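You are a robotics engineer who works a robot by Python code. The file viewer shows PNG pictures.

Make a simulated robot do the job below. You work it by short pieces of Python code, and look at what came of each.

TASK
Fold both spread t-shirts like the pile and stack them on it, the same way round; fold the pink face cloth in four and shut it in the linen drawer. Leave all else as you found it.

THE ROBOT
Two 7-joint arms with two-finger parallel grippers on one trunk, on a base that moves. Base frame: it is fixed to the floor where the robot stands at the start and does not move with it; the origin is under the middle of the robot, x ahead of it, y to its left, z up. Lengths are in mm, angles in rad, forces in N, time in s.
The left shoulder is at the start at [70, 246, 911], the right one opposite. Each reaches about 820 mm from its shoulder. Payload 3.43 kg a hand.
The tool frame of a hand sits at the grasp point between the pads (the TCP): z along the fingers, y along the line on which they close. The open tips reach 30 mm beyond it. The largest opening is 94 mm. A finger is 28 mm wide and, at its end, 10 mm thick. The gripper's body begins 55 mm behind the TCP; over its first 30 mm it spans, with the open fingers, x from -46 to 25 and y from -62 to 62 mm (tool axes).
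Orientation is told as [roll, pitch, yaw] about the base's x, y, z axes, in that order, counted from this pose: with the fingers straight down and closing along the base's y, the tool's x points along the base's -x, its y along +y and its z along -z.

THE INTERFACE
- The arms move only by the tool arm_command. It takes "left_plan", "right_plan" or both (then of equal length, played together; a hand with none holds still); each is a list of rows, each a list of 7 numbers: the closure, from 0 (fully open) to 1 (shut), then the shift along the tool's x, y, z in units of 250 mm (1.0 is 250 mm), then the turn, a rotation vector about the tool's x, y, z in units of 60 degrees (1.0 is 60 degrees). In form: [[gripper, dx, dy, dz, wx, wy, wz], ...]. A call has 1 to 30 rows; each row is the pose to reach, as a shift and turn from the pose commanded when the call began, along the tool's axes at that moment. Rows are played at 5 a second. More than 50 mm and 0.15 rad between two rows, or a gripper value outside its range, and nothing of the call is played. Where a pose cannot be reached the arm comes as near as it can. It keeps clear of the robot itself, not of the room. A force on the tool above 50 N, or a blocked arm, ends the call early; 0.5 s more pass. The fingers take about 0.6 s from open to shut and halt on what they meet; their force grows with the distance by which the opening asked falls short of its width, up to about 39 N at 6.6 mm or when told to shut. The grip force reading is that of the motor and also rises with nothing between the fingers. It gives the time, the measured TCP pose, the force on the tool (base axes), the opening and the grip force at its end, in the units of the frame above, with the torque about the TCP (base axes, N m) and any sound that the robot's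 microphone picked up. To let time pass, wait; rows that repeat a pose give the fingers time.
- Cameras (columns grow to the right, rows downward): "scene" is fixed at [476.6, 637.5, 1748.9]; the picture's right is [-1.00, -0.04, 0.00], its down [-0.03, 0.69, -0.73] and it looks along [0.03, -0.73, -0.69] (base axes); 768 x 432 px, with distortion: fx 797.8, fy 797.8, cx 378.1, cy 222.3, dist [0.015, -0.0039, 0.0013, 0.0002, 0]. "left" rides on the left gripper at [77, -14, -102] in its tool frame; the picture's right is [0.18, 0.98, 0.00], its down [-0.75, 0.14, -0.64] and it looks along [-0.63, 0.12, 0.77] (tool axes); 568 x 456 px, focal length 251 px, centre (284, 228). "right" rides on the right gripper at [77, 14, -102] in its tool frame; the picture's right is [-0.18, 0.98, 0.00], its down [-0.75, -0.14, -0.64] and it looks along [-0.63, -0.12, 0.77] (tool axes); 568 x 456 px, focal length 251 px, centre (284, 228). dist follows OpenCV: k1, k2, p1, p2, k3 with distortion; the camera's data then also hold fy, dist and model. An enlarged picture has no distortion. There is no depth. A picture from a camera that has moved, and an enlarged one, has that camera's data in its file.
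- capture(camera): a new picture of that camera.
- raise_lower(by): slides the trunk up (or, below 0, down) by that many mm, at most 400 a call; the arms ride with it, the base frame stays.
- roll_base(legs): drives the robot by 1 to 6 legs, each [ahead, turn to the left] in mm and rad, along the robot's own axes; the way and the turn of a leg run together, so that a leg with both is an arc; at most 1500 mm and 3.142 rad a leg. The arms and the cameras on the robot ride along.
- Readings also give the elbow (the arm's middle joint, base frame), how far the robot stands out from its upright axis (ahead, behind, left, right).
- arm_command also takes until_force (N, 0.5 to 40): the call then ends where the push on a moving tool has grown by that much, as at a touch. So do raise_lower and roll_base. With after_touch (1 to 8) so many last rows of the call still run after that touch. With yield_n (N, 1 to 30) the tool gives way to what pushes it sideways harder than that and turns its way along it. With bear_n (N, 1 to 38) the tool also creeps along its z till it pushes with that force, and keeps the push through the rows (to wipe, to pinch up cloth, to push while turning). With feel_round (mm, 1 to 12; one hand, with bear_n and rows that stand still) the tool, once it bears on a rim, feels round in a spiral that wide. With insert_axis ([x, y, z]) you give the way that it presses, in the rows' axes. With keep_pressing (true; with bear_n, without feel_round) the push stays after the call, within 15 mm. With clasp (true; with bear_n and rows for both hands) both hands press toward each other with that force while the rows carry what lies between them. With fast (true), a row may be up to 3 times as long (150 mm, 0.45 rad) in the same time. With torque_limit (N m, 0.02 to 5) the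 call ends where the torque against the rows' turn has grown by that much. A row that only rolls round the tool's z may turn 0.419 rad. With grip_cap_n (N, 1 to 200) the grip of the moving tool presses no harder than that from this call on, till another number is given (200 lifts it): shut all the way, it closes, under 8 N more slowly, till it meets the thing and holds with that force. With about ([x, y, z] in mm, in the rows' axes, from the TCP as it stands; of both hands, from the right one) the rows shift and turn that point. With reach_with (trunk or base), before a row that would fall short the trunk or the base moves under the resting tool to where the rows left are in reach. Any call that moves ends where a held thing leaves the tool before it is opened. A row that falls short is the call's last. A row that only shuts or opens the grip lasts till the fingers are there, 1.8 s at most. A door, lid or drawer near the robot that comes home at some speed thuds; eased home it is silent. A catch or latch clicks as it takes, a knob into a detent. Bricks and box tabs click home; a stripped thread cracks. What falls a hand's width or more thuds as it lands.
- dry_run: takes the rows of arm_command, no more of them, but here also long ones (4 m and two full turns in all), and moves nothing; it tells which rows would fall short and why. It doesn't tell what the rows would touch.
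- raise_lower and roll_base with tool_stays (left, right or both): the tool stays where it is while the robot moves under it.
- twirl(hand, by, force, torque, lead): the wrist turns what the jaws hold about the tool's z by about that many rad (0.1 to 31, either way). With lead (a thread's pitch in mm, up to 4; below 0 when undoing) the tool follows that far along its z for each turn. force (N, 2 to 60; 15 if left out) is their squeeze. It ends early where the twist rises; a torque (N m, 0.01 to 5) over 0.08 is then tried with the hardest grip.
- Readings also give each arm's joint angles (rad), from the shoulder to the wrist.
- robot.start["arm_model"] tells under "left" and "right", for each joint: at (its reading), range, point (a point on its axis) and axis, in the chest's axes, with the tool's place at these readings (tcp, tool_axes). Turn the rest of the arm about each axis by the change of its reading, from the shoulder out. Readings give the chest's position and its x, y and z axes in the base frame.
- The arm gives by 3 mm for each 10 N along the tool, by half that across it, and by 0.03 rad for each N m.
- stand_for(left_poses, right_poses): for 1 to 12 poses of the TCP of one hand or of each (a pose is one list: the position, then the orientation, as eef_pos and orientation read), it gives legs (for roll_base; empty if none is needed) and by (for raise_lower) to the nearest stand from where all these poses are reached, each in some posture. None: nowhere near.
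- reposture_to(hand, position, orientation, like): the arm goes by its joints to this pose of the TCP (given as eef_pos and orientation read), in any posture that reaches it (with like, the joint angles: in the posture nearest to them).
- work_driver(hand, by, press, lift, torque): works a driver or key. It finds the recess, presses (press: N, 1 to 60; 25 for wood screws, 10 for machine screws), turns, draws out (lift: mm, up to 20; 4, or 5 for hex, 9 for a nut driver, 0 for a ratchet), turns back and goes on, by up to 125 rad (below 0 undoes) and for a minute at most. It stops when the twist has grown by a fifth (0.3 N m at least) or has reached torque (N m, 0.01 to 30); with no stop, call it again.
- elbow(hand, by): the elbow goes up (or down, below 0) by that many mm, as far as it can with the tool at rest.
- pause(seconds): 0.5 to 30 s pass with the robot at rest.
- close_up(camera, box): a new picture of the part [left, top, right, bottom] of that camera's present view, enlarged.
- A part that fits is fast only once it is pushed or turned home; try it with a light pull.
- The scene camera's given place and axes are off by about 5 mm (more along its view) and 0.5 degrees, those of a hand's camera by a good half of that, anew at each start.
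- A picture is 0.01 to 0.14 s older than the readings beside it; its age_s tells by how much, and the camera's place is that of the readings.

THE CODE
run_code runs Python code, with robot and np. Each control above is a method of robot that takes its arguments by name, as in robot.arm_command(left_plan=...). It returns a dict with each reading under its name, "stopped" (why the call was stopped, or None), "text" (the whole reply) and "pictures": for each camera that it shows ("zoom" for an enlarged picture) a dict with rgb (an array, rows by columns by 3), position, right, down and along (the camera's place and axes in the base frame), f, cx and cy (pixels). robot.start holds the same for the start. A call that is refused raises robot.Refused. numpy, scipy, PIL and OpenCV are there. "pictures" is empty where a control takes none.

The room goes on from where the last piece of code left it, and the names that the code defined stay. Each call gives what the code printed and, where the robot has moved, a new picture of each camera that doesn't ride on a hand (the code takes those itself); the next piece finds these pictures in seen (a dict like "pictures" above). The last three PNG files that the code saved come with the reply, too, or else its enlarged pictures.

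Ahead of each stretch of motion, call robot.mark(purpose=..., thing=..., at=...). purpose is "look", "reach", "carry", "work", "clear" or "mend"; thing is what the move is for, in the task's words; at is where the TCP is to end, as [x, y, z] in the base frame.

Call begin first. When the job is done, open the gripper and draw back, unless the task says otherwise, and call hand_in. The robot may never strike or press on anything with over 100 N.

Request:
begin()

```text
The code runs in /workdir/runs/start0.
time_s: 0.0
left_eef_pos: [467.5, 55.0, 1031.0]
left_orientation: [0.0, -0.003, 0.005]
left_ft_force: [0.0, 0.0, 0.0]
left_ft_torque: [0.0, 0.0, 0.0]
left_grip_width: 94.0
left_grip_force: 0.0
left_joint angles: [2.485, 0.276, 1.196, 1.269, 1.63, 2.217, -3.012]
left_elbow: [253.0, 298.0, 1131.0]
right_eef_pos: [403.8, -399.4, 1025.6]
right_orientation: [0.004, -0.005, -0.005]
right_ft_force: [0.0, 0.0, 0.0]
right_ft_torque: [0.0, 0.0, 0.0]
right_grip_width: 94.0
right_grip_force: 0.2
right_joint angles: [2.962, -0.265, -0.726, 1.609, 0.937, -1.909, -0.089]
right_elbow: [143.0, -189.0, 1187.0]
trunk travel left (down, up): [-491.0, 349.0]
robot x, y, heading: [-4.2, 2.5, -0.002]
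stands out: [520.0, 270.0, 380.0, 460.0]
chest position: [0.1, -0.1, 911.2]
chest axes: [[1.0, 0.0, -0.0001], [0.0, 1.0, 0.0], [0.0001, 0.0, 1.0]]
at 0 s; pictures: scene
```

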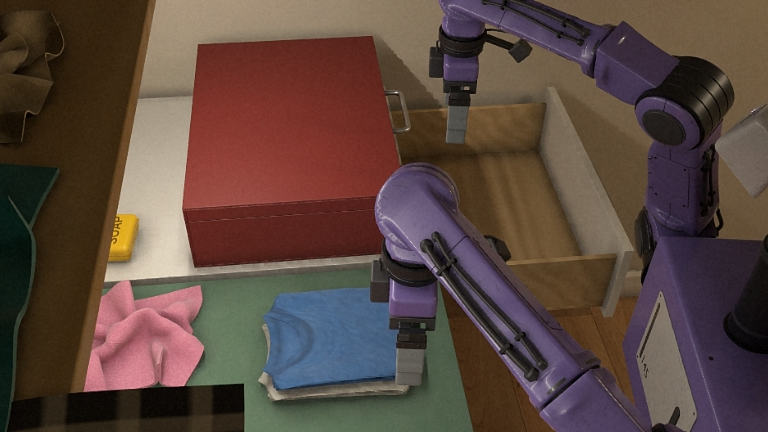

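```python
from PIL import Image
import cv2, json
print(robot.start.keys())
print(robot.start['text'] if 'text' in robot.start else '')
print(json.dumps(robot.start['arm_model'],default=lambda o:o.tolist() if hasattr(o,'tolist') else str(o)))
pics={}
for c in ['left','right','scene']:
    r=robot.capture(camera=c)
    p=r['pictures'][c]
    pics[c]=p
    print(c,{k:v for k,v in p.items() if k!='rgb'})
    im=Image.fromarray(p['rgb'])
    im.resize((im.width*2,im.height*2),Image.LANCZOS).save(f'{c}0.png')
```

```text
dict_keys(['stopped', 'text', 'time_s', 'left_eef_pos', 'left_orientation', 'left_ft_force', 'left_ft_torque', 'left_grip_width', 'left_grip_force', 'left_joint angles', 'left_elbow', 'right_eef_pos', 'right_orientation', 'right_ft_force', 'right_ft_torque', 'right_grip_width', 'right_grip_force', 'right_joint angles', 'right_elbow', 'trunk travel left (down, up)', 'robot x, y, heading', 'stands out', 'chest position', 'chest axes', 'pictures', 'arm_model'])
time_s: 0.0
left_eef_pos: [467.5, 55.0, 1031.0]
left_orientation: [0.0, -0.003, 0.005]
left_ft_force: [0.0, 0.0, 0.0]
left_ft_torque: [0.0, 0.0, 0.0]
left_grip_width: 94.0
left_grip_force: 0.0
left_joint angles: [2.485, 0.276, 1.196, 1.269, 1.63, 2.217, -3.012]
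left_elbow: [253.0, 298.0, 1131.0]
right_eef_pos: [403.8, -399.4, 1025.6]
right_orientation: [0.004, -0.005, -0.005]
right_ft_force: [0.0, 0.0, 0.0]
right_ft_torque: [0.0, 0.0, 0.0]
right_grip_width: 94.0
right_grip_force: 0.2
right_joint angles: [2.962, -0.265, -0.726, 1.609, 0.937, -1.909, -0.089]
right_elbow: [143.0, -189.0, 1187.0]
trunk travel left (down, up): [-491.0, 349.0]
robot x, y, heading: [-4.2, 2.5, -0.002]
stands out: [520.0, 270.0, 380.0, 460.0]
chest position: [0.1, -0.1, 911.2]
chest axes: [[1.0, 0.0, -0.0001], [0.0, 1.0, 0.0], [0.0001, 0.0, 1.0]]
{"left": {"at": [2.48465, 0.27541, 1.19485, 1.26903, 1.63031, 2.21604, -3.01261], "range": [[-1.15192, 2.96706], [-0.40143, 2.56563], [-2.56563, 2.56563], [0.03491, 2.51327], [-2.86234, 2.86234], [-2.86234, 2.86234], [-3.00197, 3.00197]], "point": [[69.9, 177.1, 0.1], [69.9, 246.3, 0.1], [120.9, 270.0, 66.3], [253.2, 298.5, 220.0], [330.1, 231.3, 263.6], [466.5, 55.3, 310.0], [466.7, 55.3, 255.0]], "axis": [[0.0, -1.0, 0.0], [-0.792, 0.0, 0.6105], [-0.5875, -0.272, -0.7621], [0.6757, 0.3533, -0.647], [-0.5997, 0.7738, -0.2038], [0.1054, 0.8597, 0.4998], [-0.0039, 0.0009, 1.0]], "slides": [false, false, false, false, false, false, false], "tcp": [467.2, 55.2, 120.0], "tool_axes": [[-1.0, -0.0046, -0.0039], [-0.0046, 1.0, -0.0009], [0.0039, -0.0009, -1.0]]}, "right": {"at": [2.96147, -0.26529, -0.72658, 1.60937, 0.93794, -1.90991, -0.08814], "range": [[-1.15192, 2.96706], [-0.40143, 2.56563], [-2.56563, 2.56563], [0.03491, 2.51327], [-2.86234, 2.86234], [-2.86234, 2.86234], [-3.00197, 3.00197]], "point": [[69.9, -177.0, 0.1], [69.9, -246.2, 0.1], [84.9, -223.5, 82.6], [142.6, -189.3, 276.1], [229.9, -251.9, 304.4], [402.6, -399.9, 304.6], [402.9, -399.7, 249.6]], "axis": [[0.0, -1.0, 0.0], [0.9838, 0.0, -0.179],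 [0.1728, 0.2622, 0.9494], [0.6185, 0.7213, -0.3118], [0.7593, -0.6507, 0.0009], [-0.0782, -0.8606, -0.5033], [0.005, 0.0032, -1.0]], "slides": [false, false, false, false, false, false, false], "tcp": [403.5, -399.3, 114.6], "tool_axes": [[-1.0, 0.0051, -0.0049], [0.0051, 1.0, 0.0032], [0.005, 0.0032, -1.0]]}}
left {'position': array([ 390.4,   40.6, 1132.3]), 'right': array([-0.1877,  0.9823,  0.    ]), 'down': array([0.7502, 0.1433, 0.6454]), 'along': array([ 0.634 ,  0.1212, -0.7638]), 'f': 251.3, 'cx': 284.0, 'cy': 228.0, 'age_s': 0.028}
right {'position': array([ 326.7, -384.7, 1126. ]), 'right': array([0.19  , 0.9818, 0.006 ]), 'down': array([ 0.7493, -0.149 ,  0.6453]), 'along': array([ 0.6344, -0.1181, -0.7639]), 'f': 251.3, 'cx': 284.0, 'cy': 228.0, 'age_s': 0.043}
scene {'position': array([ 476.6,  637.5, 1748.9]), 'right': array([-0.9991, -0.0434,  0.    ]), 'down': array([-0.0298,  0.687 , -0.7261]), 'along': array([ 0.0315, -0.7254, -0.6876]), 'f': 797.8, 'cx': 378.1, 'cy': 222.3, 'fy': 797.8, 'dist': array([ 0.015 , -0.0039,  0.0013,  0.0002,  0.    ]), 'model': 'radial', 'age_s': 0.032}
at 0 s; pictures: left0.png, right0.png, scene0.png
```

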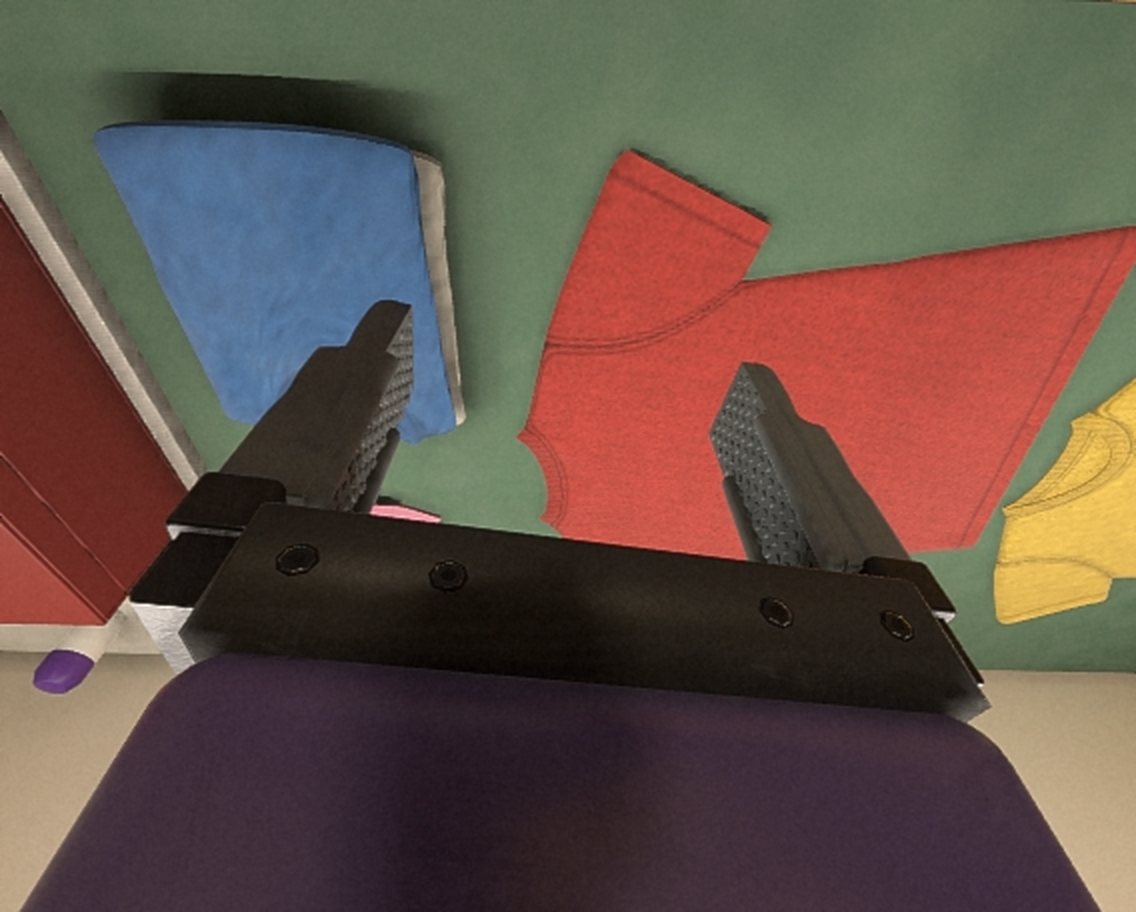

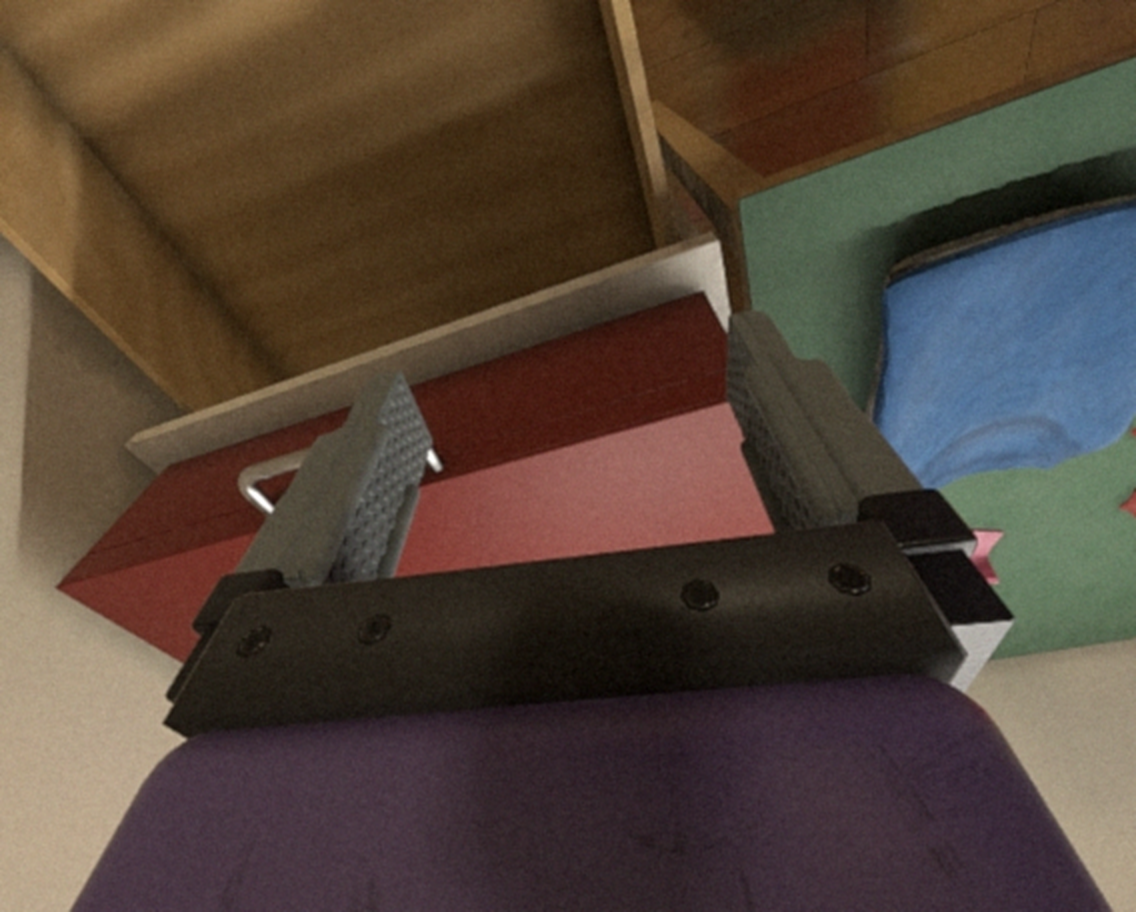

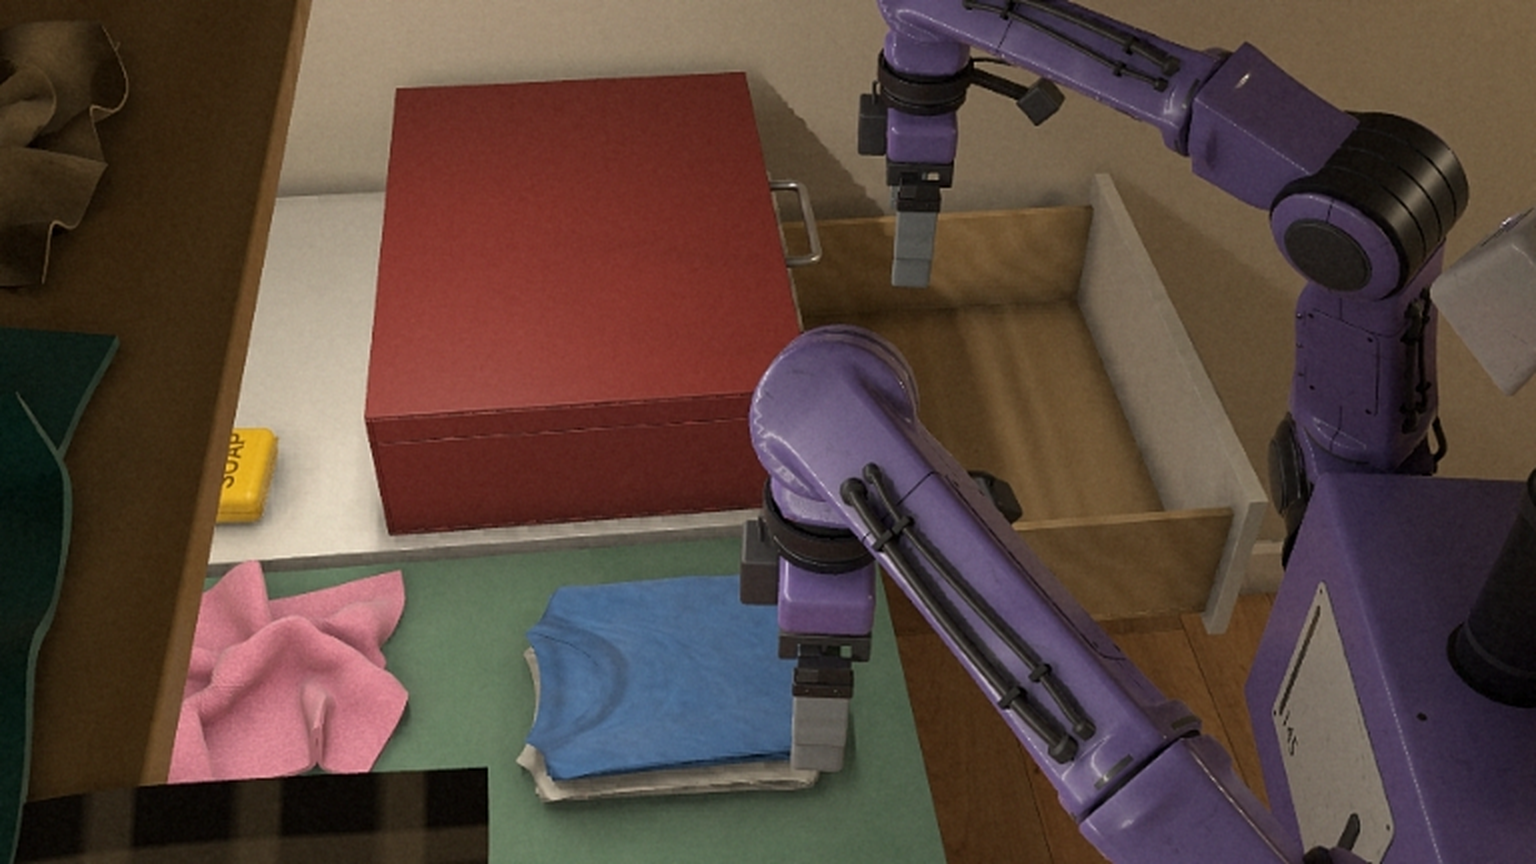

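```python
def ray(p,u,v):
    fy=p.get('fy',p['f'])
    x=(u-p['cx'])/p['f']; y=(v-p['cy'])/fy
    if 'dist' in p and p['dist'] is not None and np.any(np.array(p['dist'])!=0):
        K=np.array([[p['f'],0,p['cx']],[0,fy,p['cy']],[0,0,1.]])
        x,y=cv2.undistortPoints(np.array([[[u,v]]],float),K,np.array(p['dist'],float))[0,0]
    d=np.array(p['along'])+x*np.array(p['right'])+y*np.array(p['down'])
    return np.array(p['position'],float),d/np.linalg.norm(d)
def onz(p,u,v,z):
    o,d=ray(p,u,v); return o+d*(z-o[2])/d[2]
def proj(p,P):
    P=np.asarray(P,float); q=P-np.array(p['position'])
    zc=q@np.array(p['along']); x=q@np.array(p['right'])/zc; y=q@np.array(p['down'])/zc
    if 'dist' in p and p['dist'] is not None:
        k1,k2,p1,p2,k3=p['dist']; r2=x*x+y*y; f=1+k1*r2+k2*r2*r2+k3*r2**3
        x,y=x*f+2*p1*x*y+p2*(r2+2*x*x), y*f+p1*(r2+2*y*y)+2*p2*x*y
    u=p['cx']+p['f']*x; v=p['cy']+p.get('fy',p['f'])*y
    u=np.where(zc>1,u,-1e4); v=np.where(zc>1,v,-1e4)
    return np.stack([u,v],-1)
def tri(*obs):
    A=np.zeros((3,3)); b=np.zeros(3); rs=[]
    for p,u,v in obs:
        o,d=ray(p,u,v); M=np.eye(3)-np.outer(d,d); A+=M; b+=M@o; rs.append((o,d))
    X=np.linalg.solve(A,b)
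    return X.round(1),[round(float(np.linalg.norm(np.cross(X-o,d))),1) for o,d in rs]
L,R,S=pics['left'],pics['right'],pics['scene']
print('pile near -y corner',tri((L,96/2,135/2),(R,889/2,285/2)))
print('red collar',tri((L,518/2,435/2),(R,1122/2,505/2)))
print('pink tip',tri((L,440/2,519/2),(S,408/2,695/2),(R,1001/2,534/2)))
print('pink tip',tri((L,440/2,519/2),(S,408/2,695/2)))
print('pink tip',tri((S,403/2,572/2),(R,1001/2,534/2)))
print('box top corner',tri((S,746/2,72/2),(R,58/2,586/2)))
z=robot.close_up(camera='scene',box=[240,260,460,420])['pictures']['zoom']
print(z['rgb'].shape)
Image.fromarray(z['rgb']).save('a.png')
z=robot.close_up(camera='left',box=[30,30,280,250])['pictures']['zoom']
Image.fromarray(z['rgb'][::-1,::-1]).save('b.png')
z=robot.close_up(camera='right',box=[400,60,568,280])['pictures']['zoom']
Image.fromarray(z['rgb'][::-1,::-1]).save('c.png')
```

```text
pile near -y corner (array([ 484.2, -204.9,  810.9]), [3.2, 3.2])
red collar (array([694.5,  37. , 803.8]), [37.8, 37.8])
pink tip (array([757.3, -39.9, 819.2]), [29.5, 22.6, 12.4])
pink tip (array([737.1, -21.4, 849.3]), [21.7, 21.7])
pink tip (array([ 735.8, -105. ,  873. ]), [38.0, 38.0])
box top corner (array([ 548.8, -787.7,  915.2]), [0.0, 0.0])
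(435, 768, 3)
at 0 s; pictures: a.png, b.png, c.png
```

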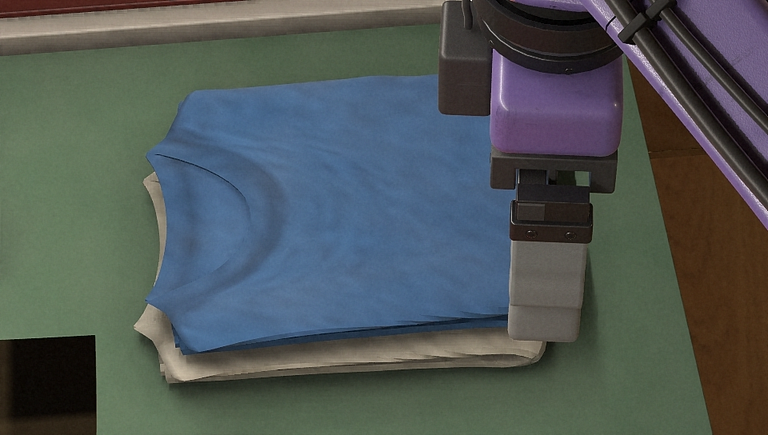

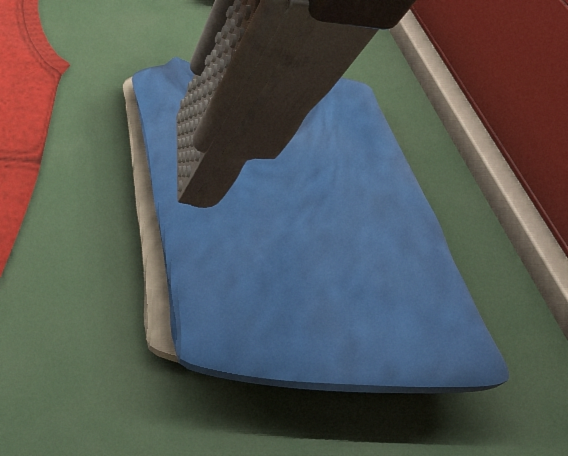

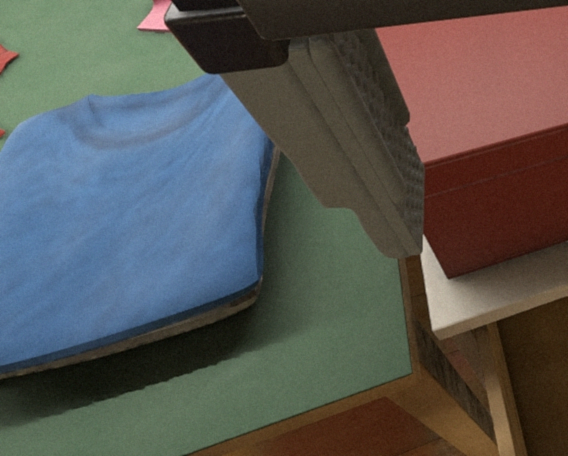

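```python
def ortho(p,z,xr=(300,1100),yr=(-400,1000),s=1.0,grid=100,img=None):
    # picture: up = +x, left = +y
    xs=np.arange(xr[1],xr[0],-1/s); ys=np.arange(yr[1],yr[0],-1/s)
    X,Y=np.meshgrid(xs,ys,indexing='ij')
    uv=proj(p,np.stack([X,Y,np.full_like(X,z)],-1)).astype(np.float32)
    o=cv2.remap(p['rgb'] if img is None else img,uv[...,0]-0.0,uv[...,1]-0.0,cv2.INTER_CUBIC)
    if grid:
        o=drawgrid(o,xr,yr,s,grid)
    return o
def drawgrid(o,xr,yr,s,grid):
    o=o.copy(); ov=o.copy()
    for x in range(int(np.ceil(xr[0]/grid))*grid,int(xr[1])+1,grid):
        r=int(round((xr[1]-x)*s)); cv2.line(ov,(0,r),(o.shape[1],r),(255,255,255),1)
    for y in range(int(np.ceil(yr[0]/grid))*grid,int(yr[1])+1,grid):
        c=int(round((yr[1]-y)*s)); cv2.line(ov,(c,0),(c,o.shape[0]),(255,255,255),1)
    o=cv2.addWeighted(ov,0.3,o,0.7,0)
    for x in range(int(np.ceil(xr[0]/grid))*grid,int(xr[1])+1,grid):
        r=int(round((xr[1]-x)*s)); cv2.putText(o,str(x),(2,r-2),cv2.FONT_HERSHEY_SIMPLEX,0.45,(0,255,255),1)
    for y in range(int(np.ceil(yr[0]/grid))*grid,int(yr[1])+1,grid):
        c=int(round((yr[1]-y)*s)); cv2.putText(o,str(y),(c+2,12),cv2.FONT_HERSHEY_SIMPLEX,0.45,(0,255,255),1)
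    return o
def save(a,n): Image.fromarray(np.ascontiguousarray(a)).save(n)
print('table corner',tri((S,875/2,545/2),(R,741/2,200/2)))
print('red collar',tri((L,518/2,435/2),(R,1138/2,432/2)))
print('red collar2',tri((L,542/2,518/2),(R,1121/2,505/2)))
print('blue collar +y',tri((S,240+147*220/768,260+300*220/768-0),(R,1050/2,468/2)))
print('pink tip',tri((L,440/2,519/2),(R,1001/2,534/2)))
print('pink tip',tri((S,408/2,695/2),(R,1001/2,534/2)))
zt=775
save(ortho(L,zt),'a.png'); save(ortho(R,zt,xr=(100,1100),yr=(-900,300)),'b.png'); save(ortho(S,zt,xr=(100,1100),yr=(-900,300)),'c.png')
```

```text
table corner (array([ 423.9, -285.2,  765.7]), [7.9, 7.9])
red collar (array([672.2,  47.5, 783.4]), [6.1, 6.1])
red collar2 (array([778.1,  86. , 778.2]), [4.6, 4.6])
blue collar +y (array([647.4, -65.4, 836.4]), [3.6, 3.6])
pink tip (array([798.4, -18. , 780. ]), [5.2, 5.2])
pink tip (array([754.3, -60.4, 823.7]), [5.3, 5.3])
at 0 s; pictures: a.png, b.png, c.png
```

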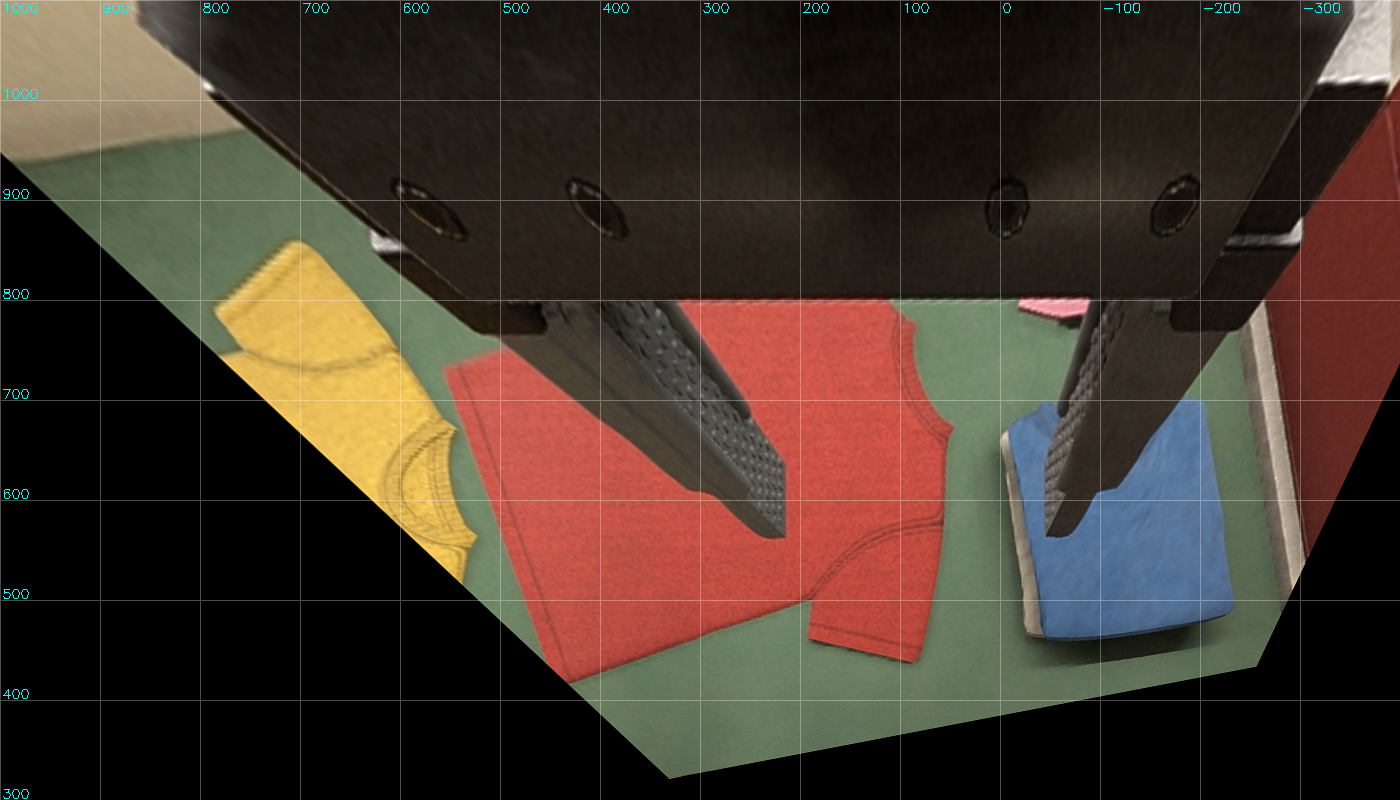

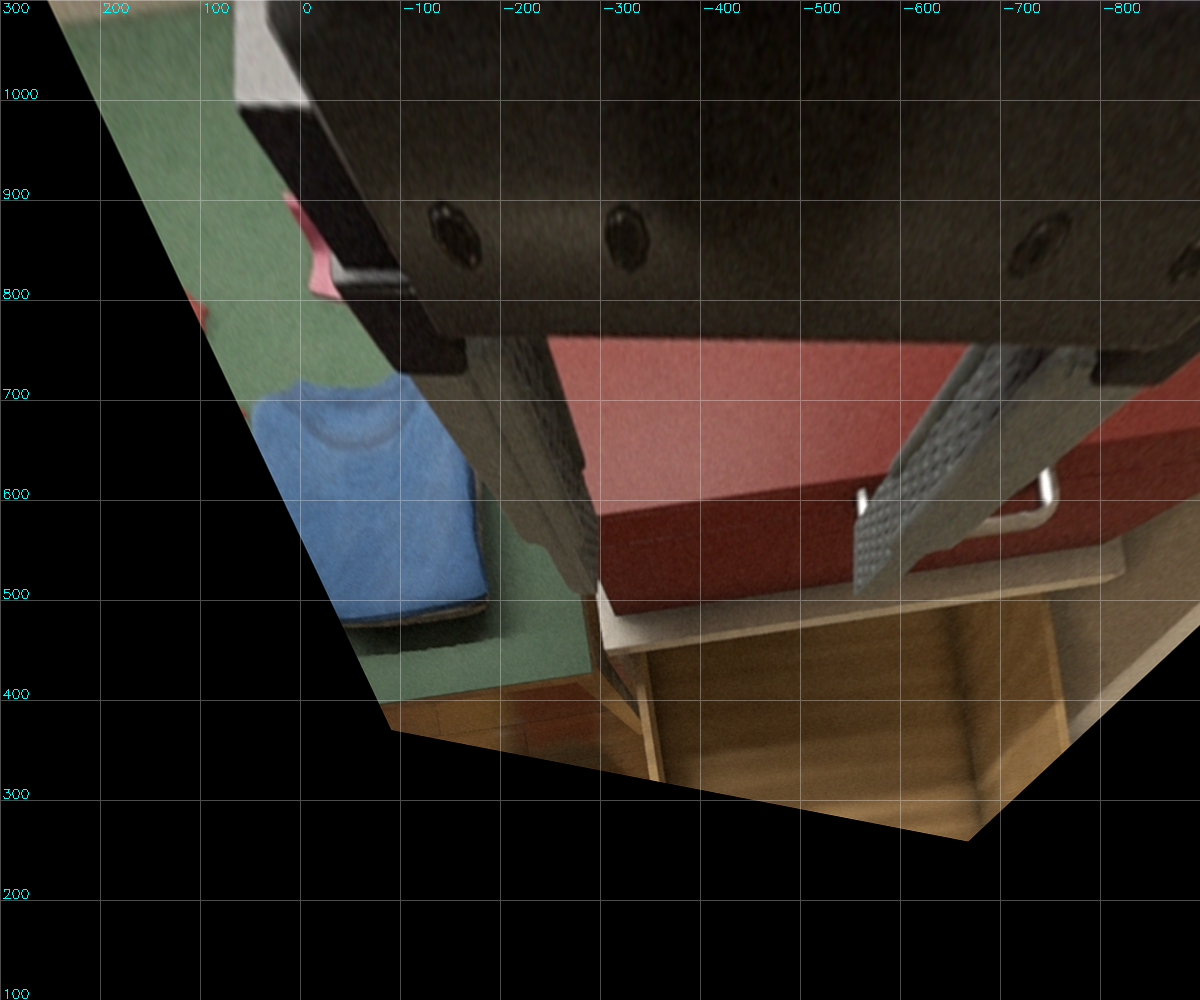

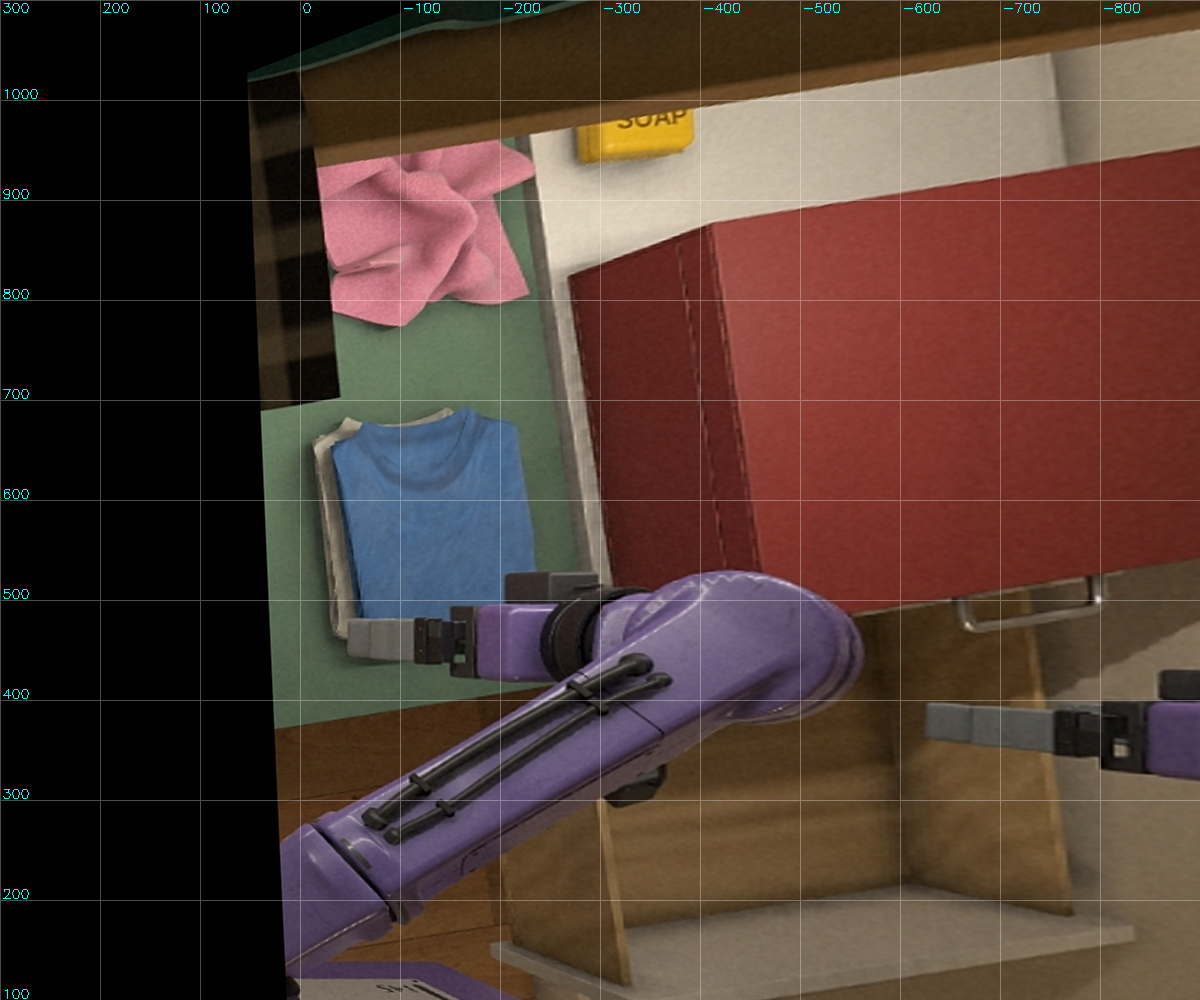

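```python
from scipy.spatial.transform import Rotation as Rot, Slerp
R0=np.diag([-1.,1,-1])
def Rrpy(o): return Rot.from_euler('xyz',o).as_matrix()@R0
def rpy(Rm): return Rot.from_matrix(Rm@R0).as_euler('xyz')
def RT(yaw=0,tilt=0,roll=0):
    # degrees; tilt>0: fingers lean forward (about the closing axis); roll about hand's forward axis
    return Rot.from_euler('xyz',np.radians([roll,-tilt,yaw])).as_matrix()@R0
st=dict(robot.start); GR={'left':0.,'right':0.}
def upd(r,show=True):
    for k,v in r.items():
        if k not in('pictures','text'): st[k]=v
    if show:
        print('t',r.get('time_s'),'stopped:',r.get('stopped'))
        for h in('left','right'):
            print(' ',h,st[h+'_eef_pos'],np.degrees(st[h+'_orientation']).round(1),'F',st[h+'_ft_force'],'w',st[h+'_grip_width'],'gf',st[h+'_grip_force'],'el',st[h+'_elbow'])
        known=('time_s','left_','right_','trunk travel','robot x','stands out','chest ')
        for l in r['text'].split('\n'):
            if l.strip() and not l.startswith(known): print('  >',l)
    return r
def pose(h): return np.array(st[h+'_eef_pos'],float),Rrpy(st[h+'_orientation'])
def torows(h,seq,start=None):
    p0,Rm=start if start is not None else pose(h)
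    rows=[]
    for p,Rr,g in seq:
        d=Rm.T@(np.array(p,float)-p0)/250; w=Rot.from_matrix(Rm.T@Rr).as_rotvec()/np.radians(60)
        rows.append([float(np.clip(g,0,1))]+[float(x) for x in d]+[float(x) for x in w])
    return rows
def spline(h,wps,n,ease=True,start=None):
    # wps: list of (pos,R,grip); smooth path through them, n rows
    from scipy.interpolate import PchipInterpolator
    p0,Rm=start if start is not None else pose(h)
    P=[p0]+[np.array(w[0],float) for w in wps]; Rs=[Rm]+[w[1] for w in wps]; G=[GR[h]]+[w[2] for w in wps]
    d=[max(np.linalg.norm(P[i+1]-P[i])/45,Rot.from_matrix(Rs[i].T@Rs[i+1]).magnitude()/0.135,1e-3) for i in range(len(wps))]
    s=np.r_[0,np.cumsum(d)]
    if n is None: return s[-1]
    t=np.arange(1,n+1)/n
    if ease: t=0.75*t+0.25*(3*t*t-2*t**3)
    t=np.clip(t*s[-1],0,s[-1])
    pp=PchipInterpolator(s,np.array(P))(t); rr=Slerp(s,Rot.from_matrix(np.array(Rs)))(t).as_matrix(); gg=np.interp(t,s,G)
    return list(zip(pp,rr,gg))
def okseq(h,seq):
    p,Rm=pose(h)
    for q,Rr,g in seq:
        if np.linalg.norm(q-p)>49 or Rot.from_matrix(Rm.T@Rr).magnitude()>0.147: return False
        p,Rm=q,Rr
    return True
def plan(left=None,right=None,n=None):
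    W={h:w for h,w in(('left',left),('right',right)) if w}
    if n is None: n=max(2,int(np.ceil(max(spline(h,w,None) for h,w in W.items()))))
    while True:
        Sq={h:spline(h,w,n) for h,w in W.items()}
        if all(okseq(h,s) for h,s in Sq.items()): return Sq
        n+=1
def dry(Sq):
    n=len(next(iter(Sq.values()))); idx=list(range(n)) if n<=30 else list(np.linspace(0,n-1,30).round().astype(int))
    r=robot.dry_run(**{h+'_plan':torows(h,[s[i] for i in idx]) for h,s in Sq.items()})
    print('dry',n,':',r['text']); return r
def play(Sq,show=True,**kw):
    n=len(next(iter(Sq.values()))); k=int(np.ceil(n/30)); cuts=np.linspace(0,n,k+1).round().astype(int)
    for a,b in zip(cuts[:-1],cuts[1:]):
        r=robot.arm_command(**{h+'_plan':torows(h,s[a:b]) for h,s in Sq.items()},**kw)
        for h,s in Sq.items(): GR[h]=float(s[b-1][2])
        upd(r,show and (b==n or bool(r['stopped'])))
        if r['stopped']: break
    return r
def cap(c):
    p=robot.capture(camera=c)['pictures'][c]; pics[c]=p; return p
def up(p,k=2):
    a=p['rgb'][::-1,::-1]; return cv2.resize(a,None,fx=k,fy=k,interpolation=cv2.INTER_CUBIC)
Sq=plan(left=[([400,400,1200],RT(10,5),0)],right=[([430,-170,1110],RT(20,58),0)])
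dry(Sq)
print('drawer',tri((S,1104/2,174/2),(R,0,0))[0] if 0 else '')
for nm,uv in dict(front_far=(1104,174),front_near=(1262,500),side_near=(1232,508),side_far=(1090,207)).items():
    print(nm,[onz(S,uv[0]/2,uv[1]/2,z).round() for z in (700,750,780)])
```

```text
dry 9 : left hand would fall short: row 1, 2, 3, 4, 5, 6, 7, 8, 9 (row 1: joint 7 at its end (1 is at the shoulder); short by 29.0 mm and 0.017 rad; another posture of the arm reaches the last pose; with reach_with the robot looks for a place from which the rows are in reach)
right hand would fall short: row 1, 2, 3, 4, 5, 6, 7, 8, 9 (row 1: the arm would meet the robot's body; short by 7.0 mm and 0.035 rad; another posture of the arm reaches the last pose; with reach_with the robot looks for a place from which the rows are in reach)
drawer 
front_far [array([ 140., -944.,  700.]), array([ 156., -869.,  750.]), array([ 166., -824.,  780.])]
front_near [array([  56., -415.,  700.]), array([  76., -365.,  750.]), array([  88., -335.,  780.])]
side_near [array([  85., -404.,  700.]), array([ 104., -354.,  750.]), array([ 115., -324.,  780.])]
side_far [array([ 164., -877.,  700.]), array([ 179., -805.,  750.]), array([ 187., -762.,  780.])]
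at 0 s; pictures: scene
```

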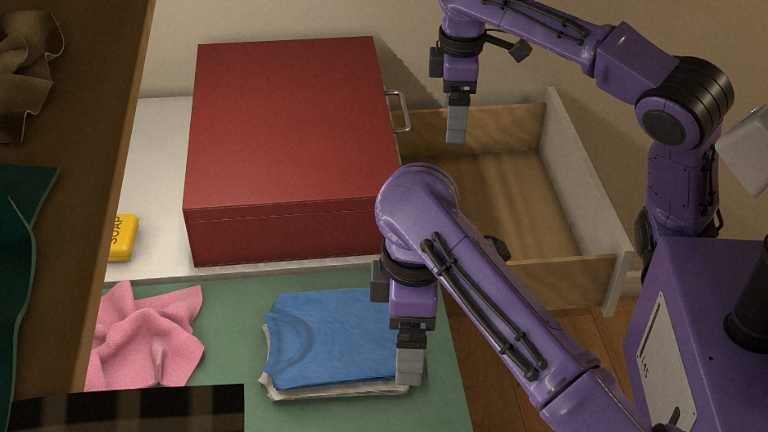

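```python
from scipy.optimize import least_squares
AM=robot.start['arm_model']
def rod(a,t):
    K=np.array([[0,-a[2],a[1]],[a[2],0,-a[0]],[-a[1],a[0],0]]); return np.eye(3)+np.sin(t)*K+(1-np.cos(t))*K@K
MD={}
for h in AM:
    m=AM[h]; ax=np.array(m['axis']); ax/=np.linalg.norm(ax,axis=1)[:,None]
    T=np.array(m['tool_axes']).T; U,_,V=np.linalg.svd(T)
    MD[h]=dict(at=np.array(m['at']),rg=np.array(m['range']),pt=np.array(m['point']),ax=ax,tcp=np.array(m['tcp']),T=U@V)
def fk(h,q,full=False):
    m=MD[h]; Rm=np.eye(3); t=np.zeros(3); pts=[]; axs=[]
    for i in range(7):
        pts.append(Rm@m['pt'][i]+t); axs.append(Rm@m['ax'][i])
        Ri=rod(m['ax'][i],q[i]-m['at'][i]); t=Rm@(m['pt'][i]-Ri@m['pt'][i])+t; Rm=Rm@Ri
    p=Rm@m['tcp']+t
    return (p,Rm@m['T'],np.array(pts),np.array(axs)) if full else (p,Rm@m['T'])
def ik(h,p,Rt,q0,it=80,mid=0.0):
    m=MD[h]; q=np.array(q0,float); lo,hi=m['rg'].T
    for k in range(it):
        pp,Rr,pts,axs=fk(h,q,True)
        e=np.r_[(p-pp)/300,Rot.from_matrix(Rt@Rr.T).as_rotvec()]
        if np.linalg.norm(e)<1e-4 and (mid==0 or k>it-10): break
        J=np.r_[np.cross(axs,pp-pts).T/300,axs.T]
        Jp=J.T@np.linalg.inv(J@J.T+1e-4*np.eye(6))
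        dq=Jp@e
        if mid and k<it-15:
            x=(q-(lo+hi)/2)/((hi-lo)/2); dq+=(np.eye(7)-Jp@J)@(-mid*x**5)
        dq*=min(1,0.4/max(1e-9,np.abs(dq).max()))
        q=np.clip(q+dq,lo,hi)
    pp,Rr,pts,axs=fk(h,q,True)
    return q,np.linalg.norm(p-pp)+300*Rot.from_matrix(Rt@Rr.T).magnitude(),pts
rng=np.random.default_rng(0)
for h,sg in(('left',1),('right',-1)):
    print(h,'zero pose',[np.round(x,2) for x in fk(h,np.zeros(7))])
    sols=[]
    for k in range(40):
        q,e,pts=ik(h,np.array([480,sg*200,-150.]),RT(0,0),rng.uniform(*MD[h]['rg'].T),mid=0.3)
        if e<1 and not any(np.abs(q-s).max()<0.5 for s in sols): sols.append(q); print(q.round(2),'elbow',pts[3].round())
```

```text
left zero pose [array([  69.97,  246.4 , -813.84]), array([[-1.,  0.,  0.],
       [ 0.,  1.,  0.],
       [-0.,  0., -1.]])]
[-0.97  2.32 -2.16  1.89  1.44  1.59 -2.7 ] elbow [257. 441. 108.]
[ 2.15  0.83  1.01  1.89  1.42  1.61 -2.71] elbow [258. 443. 104.]
[1.08 0.78 2.26 1.89 0.25 2.62 3.  ] elbow [275. 433. -87.]
[ 2.1   0.85  1.07  1.89 -0.77 -1.66  1.43] elbow [259. 447.  94.]
[-0.97  2.32 -2.16  1.89 -0.75 -1.6   1.38] elbow [257. 442. 107.]
[ 2.56  0.45  0.45  1.89 -0.44 -1.15  0.97] elbow [238. 361. 208.]
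right zero pose [array([  70.08, -246.22, -813.91]), array([[-1., -0.,  0.],
       [-0.,  1.,  0.],
       [-0.,  0., -1.]])]
[ 2.16  0.83  0.99  1.89  1.43  1.6  -2.71] elbow [ 257. -442.  106.]
[ 2.56  0.46  0.46  1.89 -0.45 -1.16  0.98] elbow [ 238. -363.  206.]
[ 2.1   0.85  1.06  1.89 -0.77 -1.65  1.42] elbow [ 259. -446.   95.]
[1.08 0.78 2.26 1.89 0.25 2.62 3.  ] elbow [ 275. -433.  -87.]
[-0.97  2.32 -2.16  1.89 -0.75 -1.6   1.38] elbow [ 257. -442.  107.]
at 0 s; pictures: none, as the robot has not moved
```

```python
def chest():
    return np.array(st['chest position'],float),np.array(st['chest axes'],float).T
def bestq(h,p,Rt,q0=None,ch=None):
    c,A=chest() if ch is None else ch
    q0=[2.1,0.85,1.06,1.89,-0.77,-1.65,1.42] if q0 is None else q0
    q,e,pts=ik(h,A.T@(np.array(p,float)-c),A.T@Rt,q0,mid=0.2)
    return q,e,(A@pts.T).T+c
c,A=chest()
for h,p,Rt in(('left',[400,420,1250],RT(10,5)),('right',[450,-170,1180],RT(20,58))):
    q,e,pts=bestq(h,p,Rt,ch=(c+[0,0,150],A)); print(h,q.round(2),round(e,1),pts[3].round(),pts[5].round())
robot.mark(purpose='look',thing='spread t-shirts',at=[400,420,1250])
upd(robot.raise_lower(by=150))
L1=cap('left'); R1=cap('right')
q,e,pts=bestq('left',[400,420,1250],RT(10,5))
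upd(robot.reposture_to(hand='left',position=[400,420,1250],orientation=list(rpy(RT(10,5))),like=[float(x) for x in q]))
print(st['left_joint angles'])
L2=cap('left')
save(up(L1),'a.png'); save(up(L2),'b.png'); save(ortho(L2,780,xr=(200,1100),yr=(-300,1200)),'c.png')
```

```text
left [ 2.97  0.94  0.71  1.38  0.3  -2.85  1.72] 39.6 [ 125.  468. 1242.] [ 405.  417. 1420.]
right [ 2.27  1.2   1.64  2.28 -1.21 -1.46  1.28] 0.0 [ 170. -505. 1148.] [ 299. -225. 1281.]
t 2.5 stopped: None
  left [467.5, 55.1, 1180.4] [ 0.  -0.2  0.3] F [0.5, -0.5, -0.3] w 94.0 gf 0.1 el [254.0, 299.0, 1280.0]
  right [403.5, -399.8, 1174.8] [ 0.2 -0.3 -0.3] F [0.1, -0.1, -0.8] w 94.0 gf 0.1 el [143.0, -189.0, 1337.0]
t 7.9 stopped: None
  left [400.3, 419.5, 1250.0] [ 0. -5. 10.] F [0.0, -0.1, -0.1] w 94.0 gf 0.1 el [146.0, 202.0, 1339.0]
  right [403.5, -399.6, 1175.3] [ 0.2 -0.3 -0.3] F [0.3, 0.1, 0.1] w 94.0 gf 0.1 el [143.0, -189.0, 1337.0]
[2.941, -0.23, -0.852, 1.379, 1.093, -2.129, 0.154]
at 8 s; pictures: scene, a.png, b.png, c.png
```

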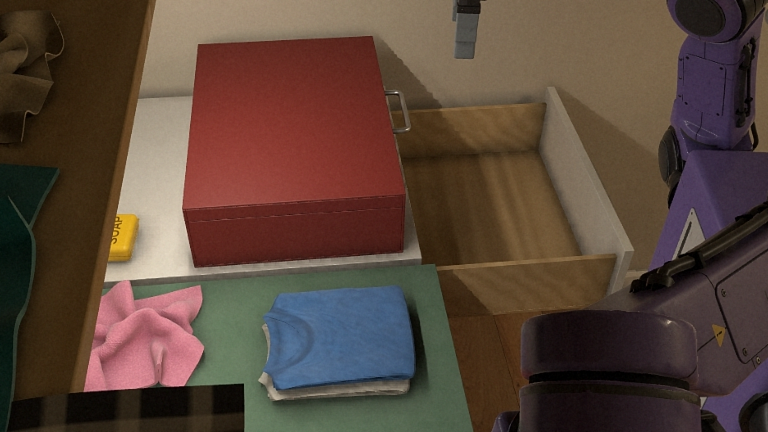

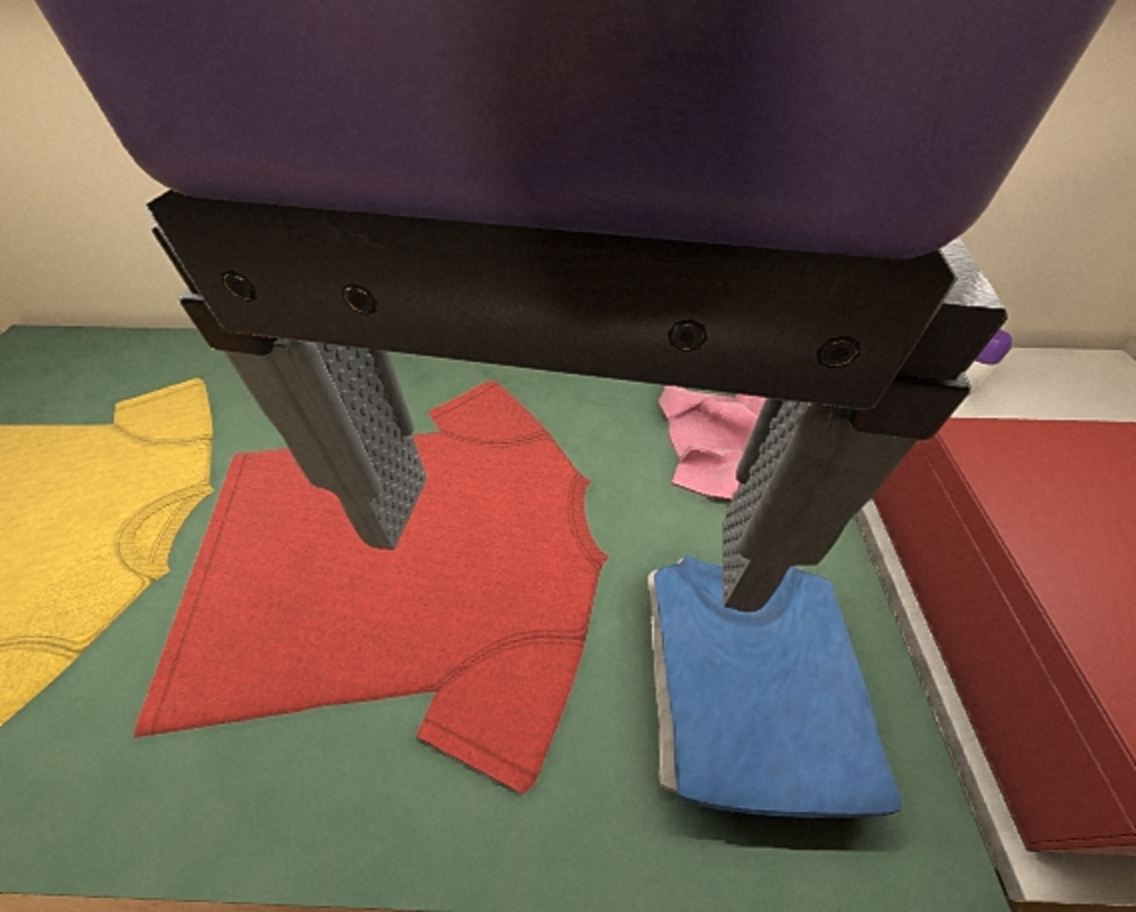

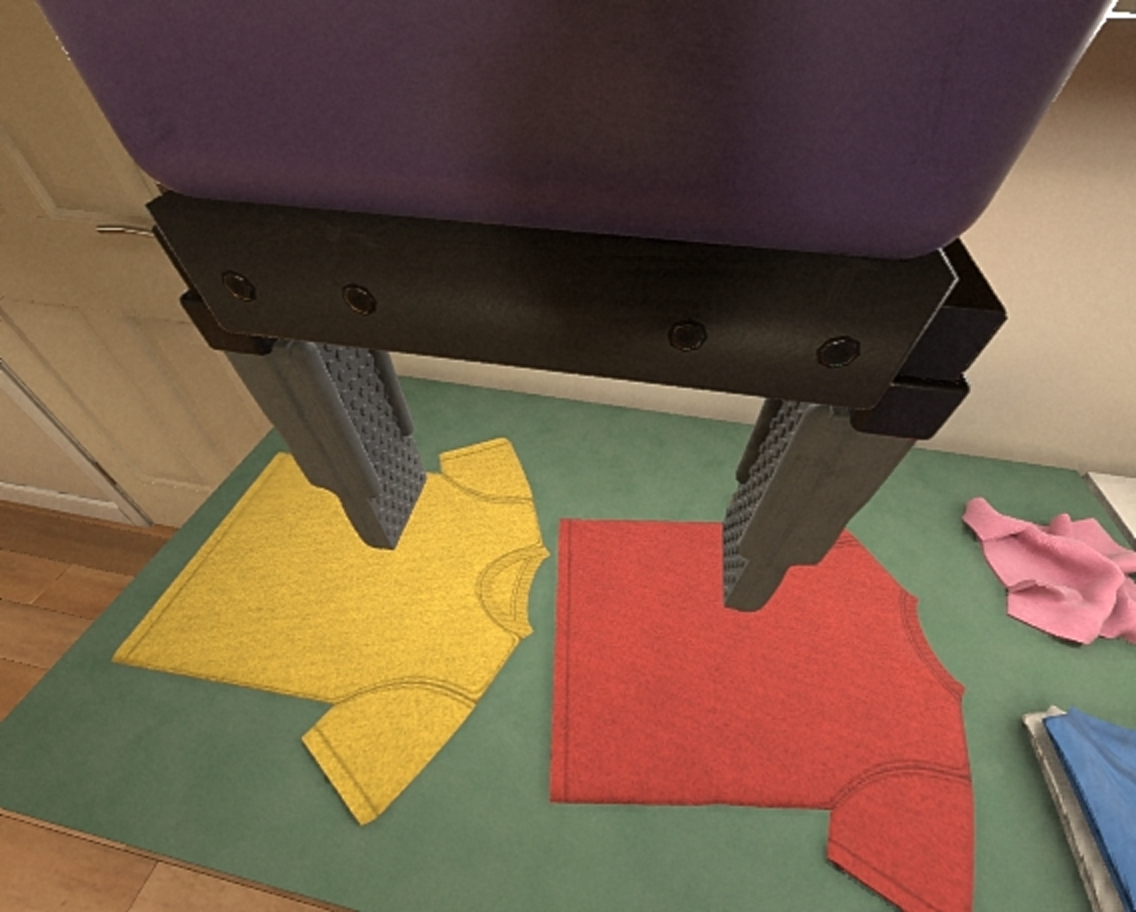

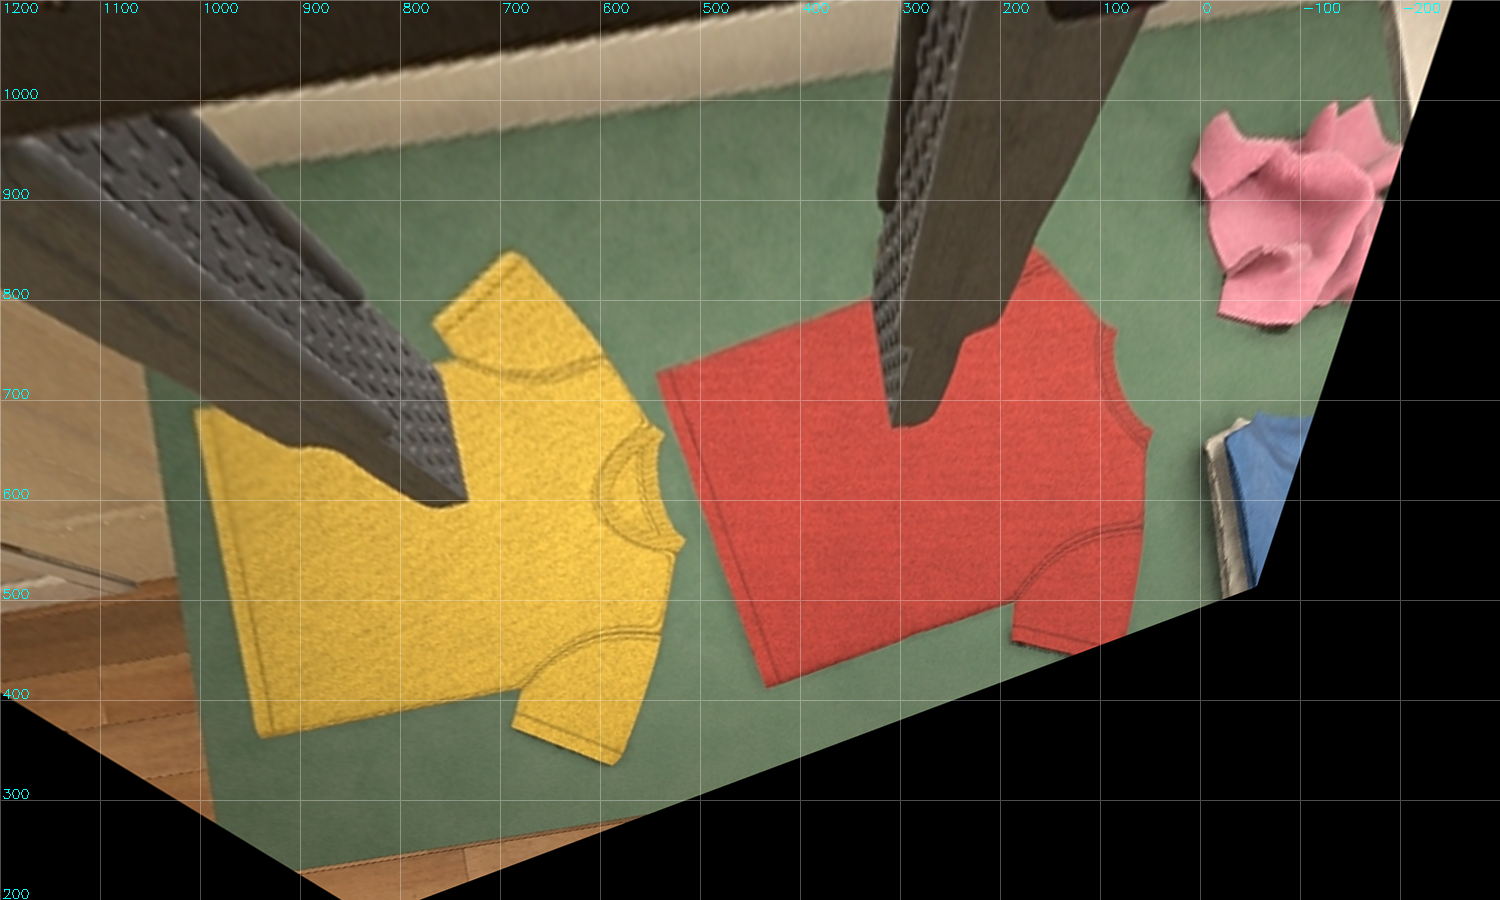

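```python
def uf(u,v,k=2): return 567.5-(u+0.5)/k+0.0, 455.5-(v+0.5)/k+0.0   # pixel of upright 2x picture -> raw
print('red hem near',tri((L1,*uf(135,737)),(L2,*uf(551,801))))
print('red hem far',tri((L1,*uf(234,454)),(L2,*uf(561,519))))
print('red collar near',tri((L1,*uf(607,558)),(L2,*uf(965,688)),(L,259,217.5)))
print('red sleeve',tri((L1,*uf(417,737)),(L2,*uf(826,858)),(L,385,111.5)))
print('pile white corner',tri((L1,*uf(648,577)),(L2,*uf(1023,716))))
def zoom(c,box):
    return robot.close_up(camera=c,box=[float(b) for b in box])['pictures']['zoom']
z=zoom('left',[0,360,120,456]); save(z['rgb'][::-1,::-1],'a.png'); print({k:v for k,v in z.items() if k!='rgb'})
save(up(R1),'b.png')
zs=zoom('scene',[0,200,400,432]); save(zs['rgb'],'c.png')
```

```text
red hem near (array([412.8, 432.9, 781.7]), [0.2, 0.2])
red hem far (array([721.5, 540.9, 786.5]), [0.1, 0.1])
red collar near (array([667. ,  47.9, 781.1]), [0.6, 1.0, 0.7])
red sleeve (array([459.9, 189.2, 779.9]), [0.4, 0.5, 0.5])
pile white corner (array([649.7,   1.8, 790.3]), [2.1, 2.1])
{'position': array([ 319. ,  390.6, 1344.6]), 'right': array([-0.3498,  0.9368, -0.0137]), 'down': array([0.6602, 0.2569, 0.7058]), 'along': array([ 0.6647,  0.2379, -0.7083]), 'f': 1189.4, 'cx': 1344.3, 'cy': -623.2, 'age_s': 0.031}
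at 8 s; pictures: a.png, b.png, c.png
```

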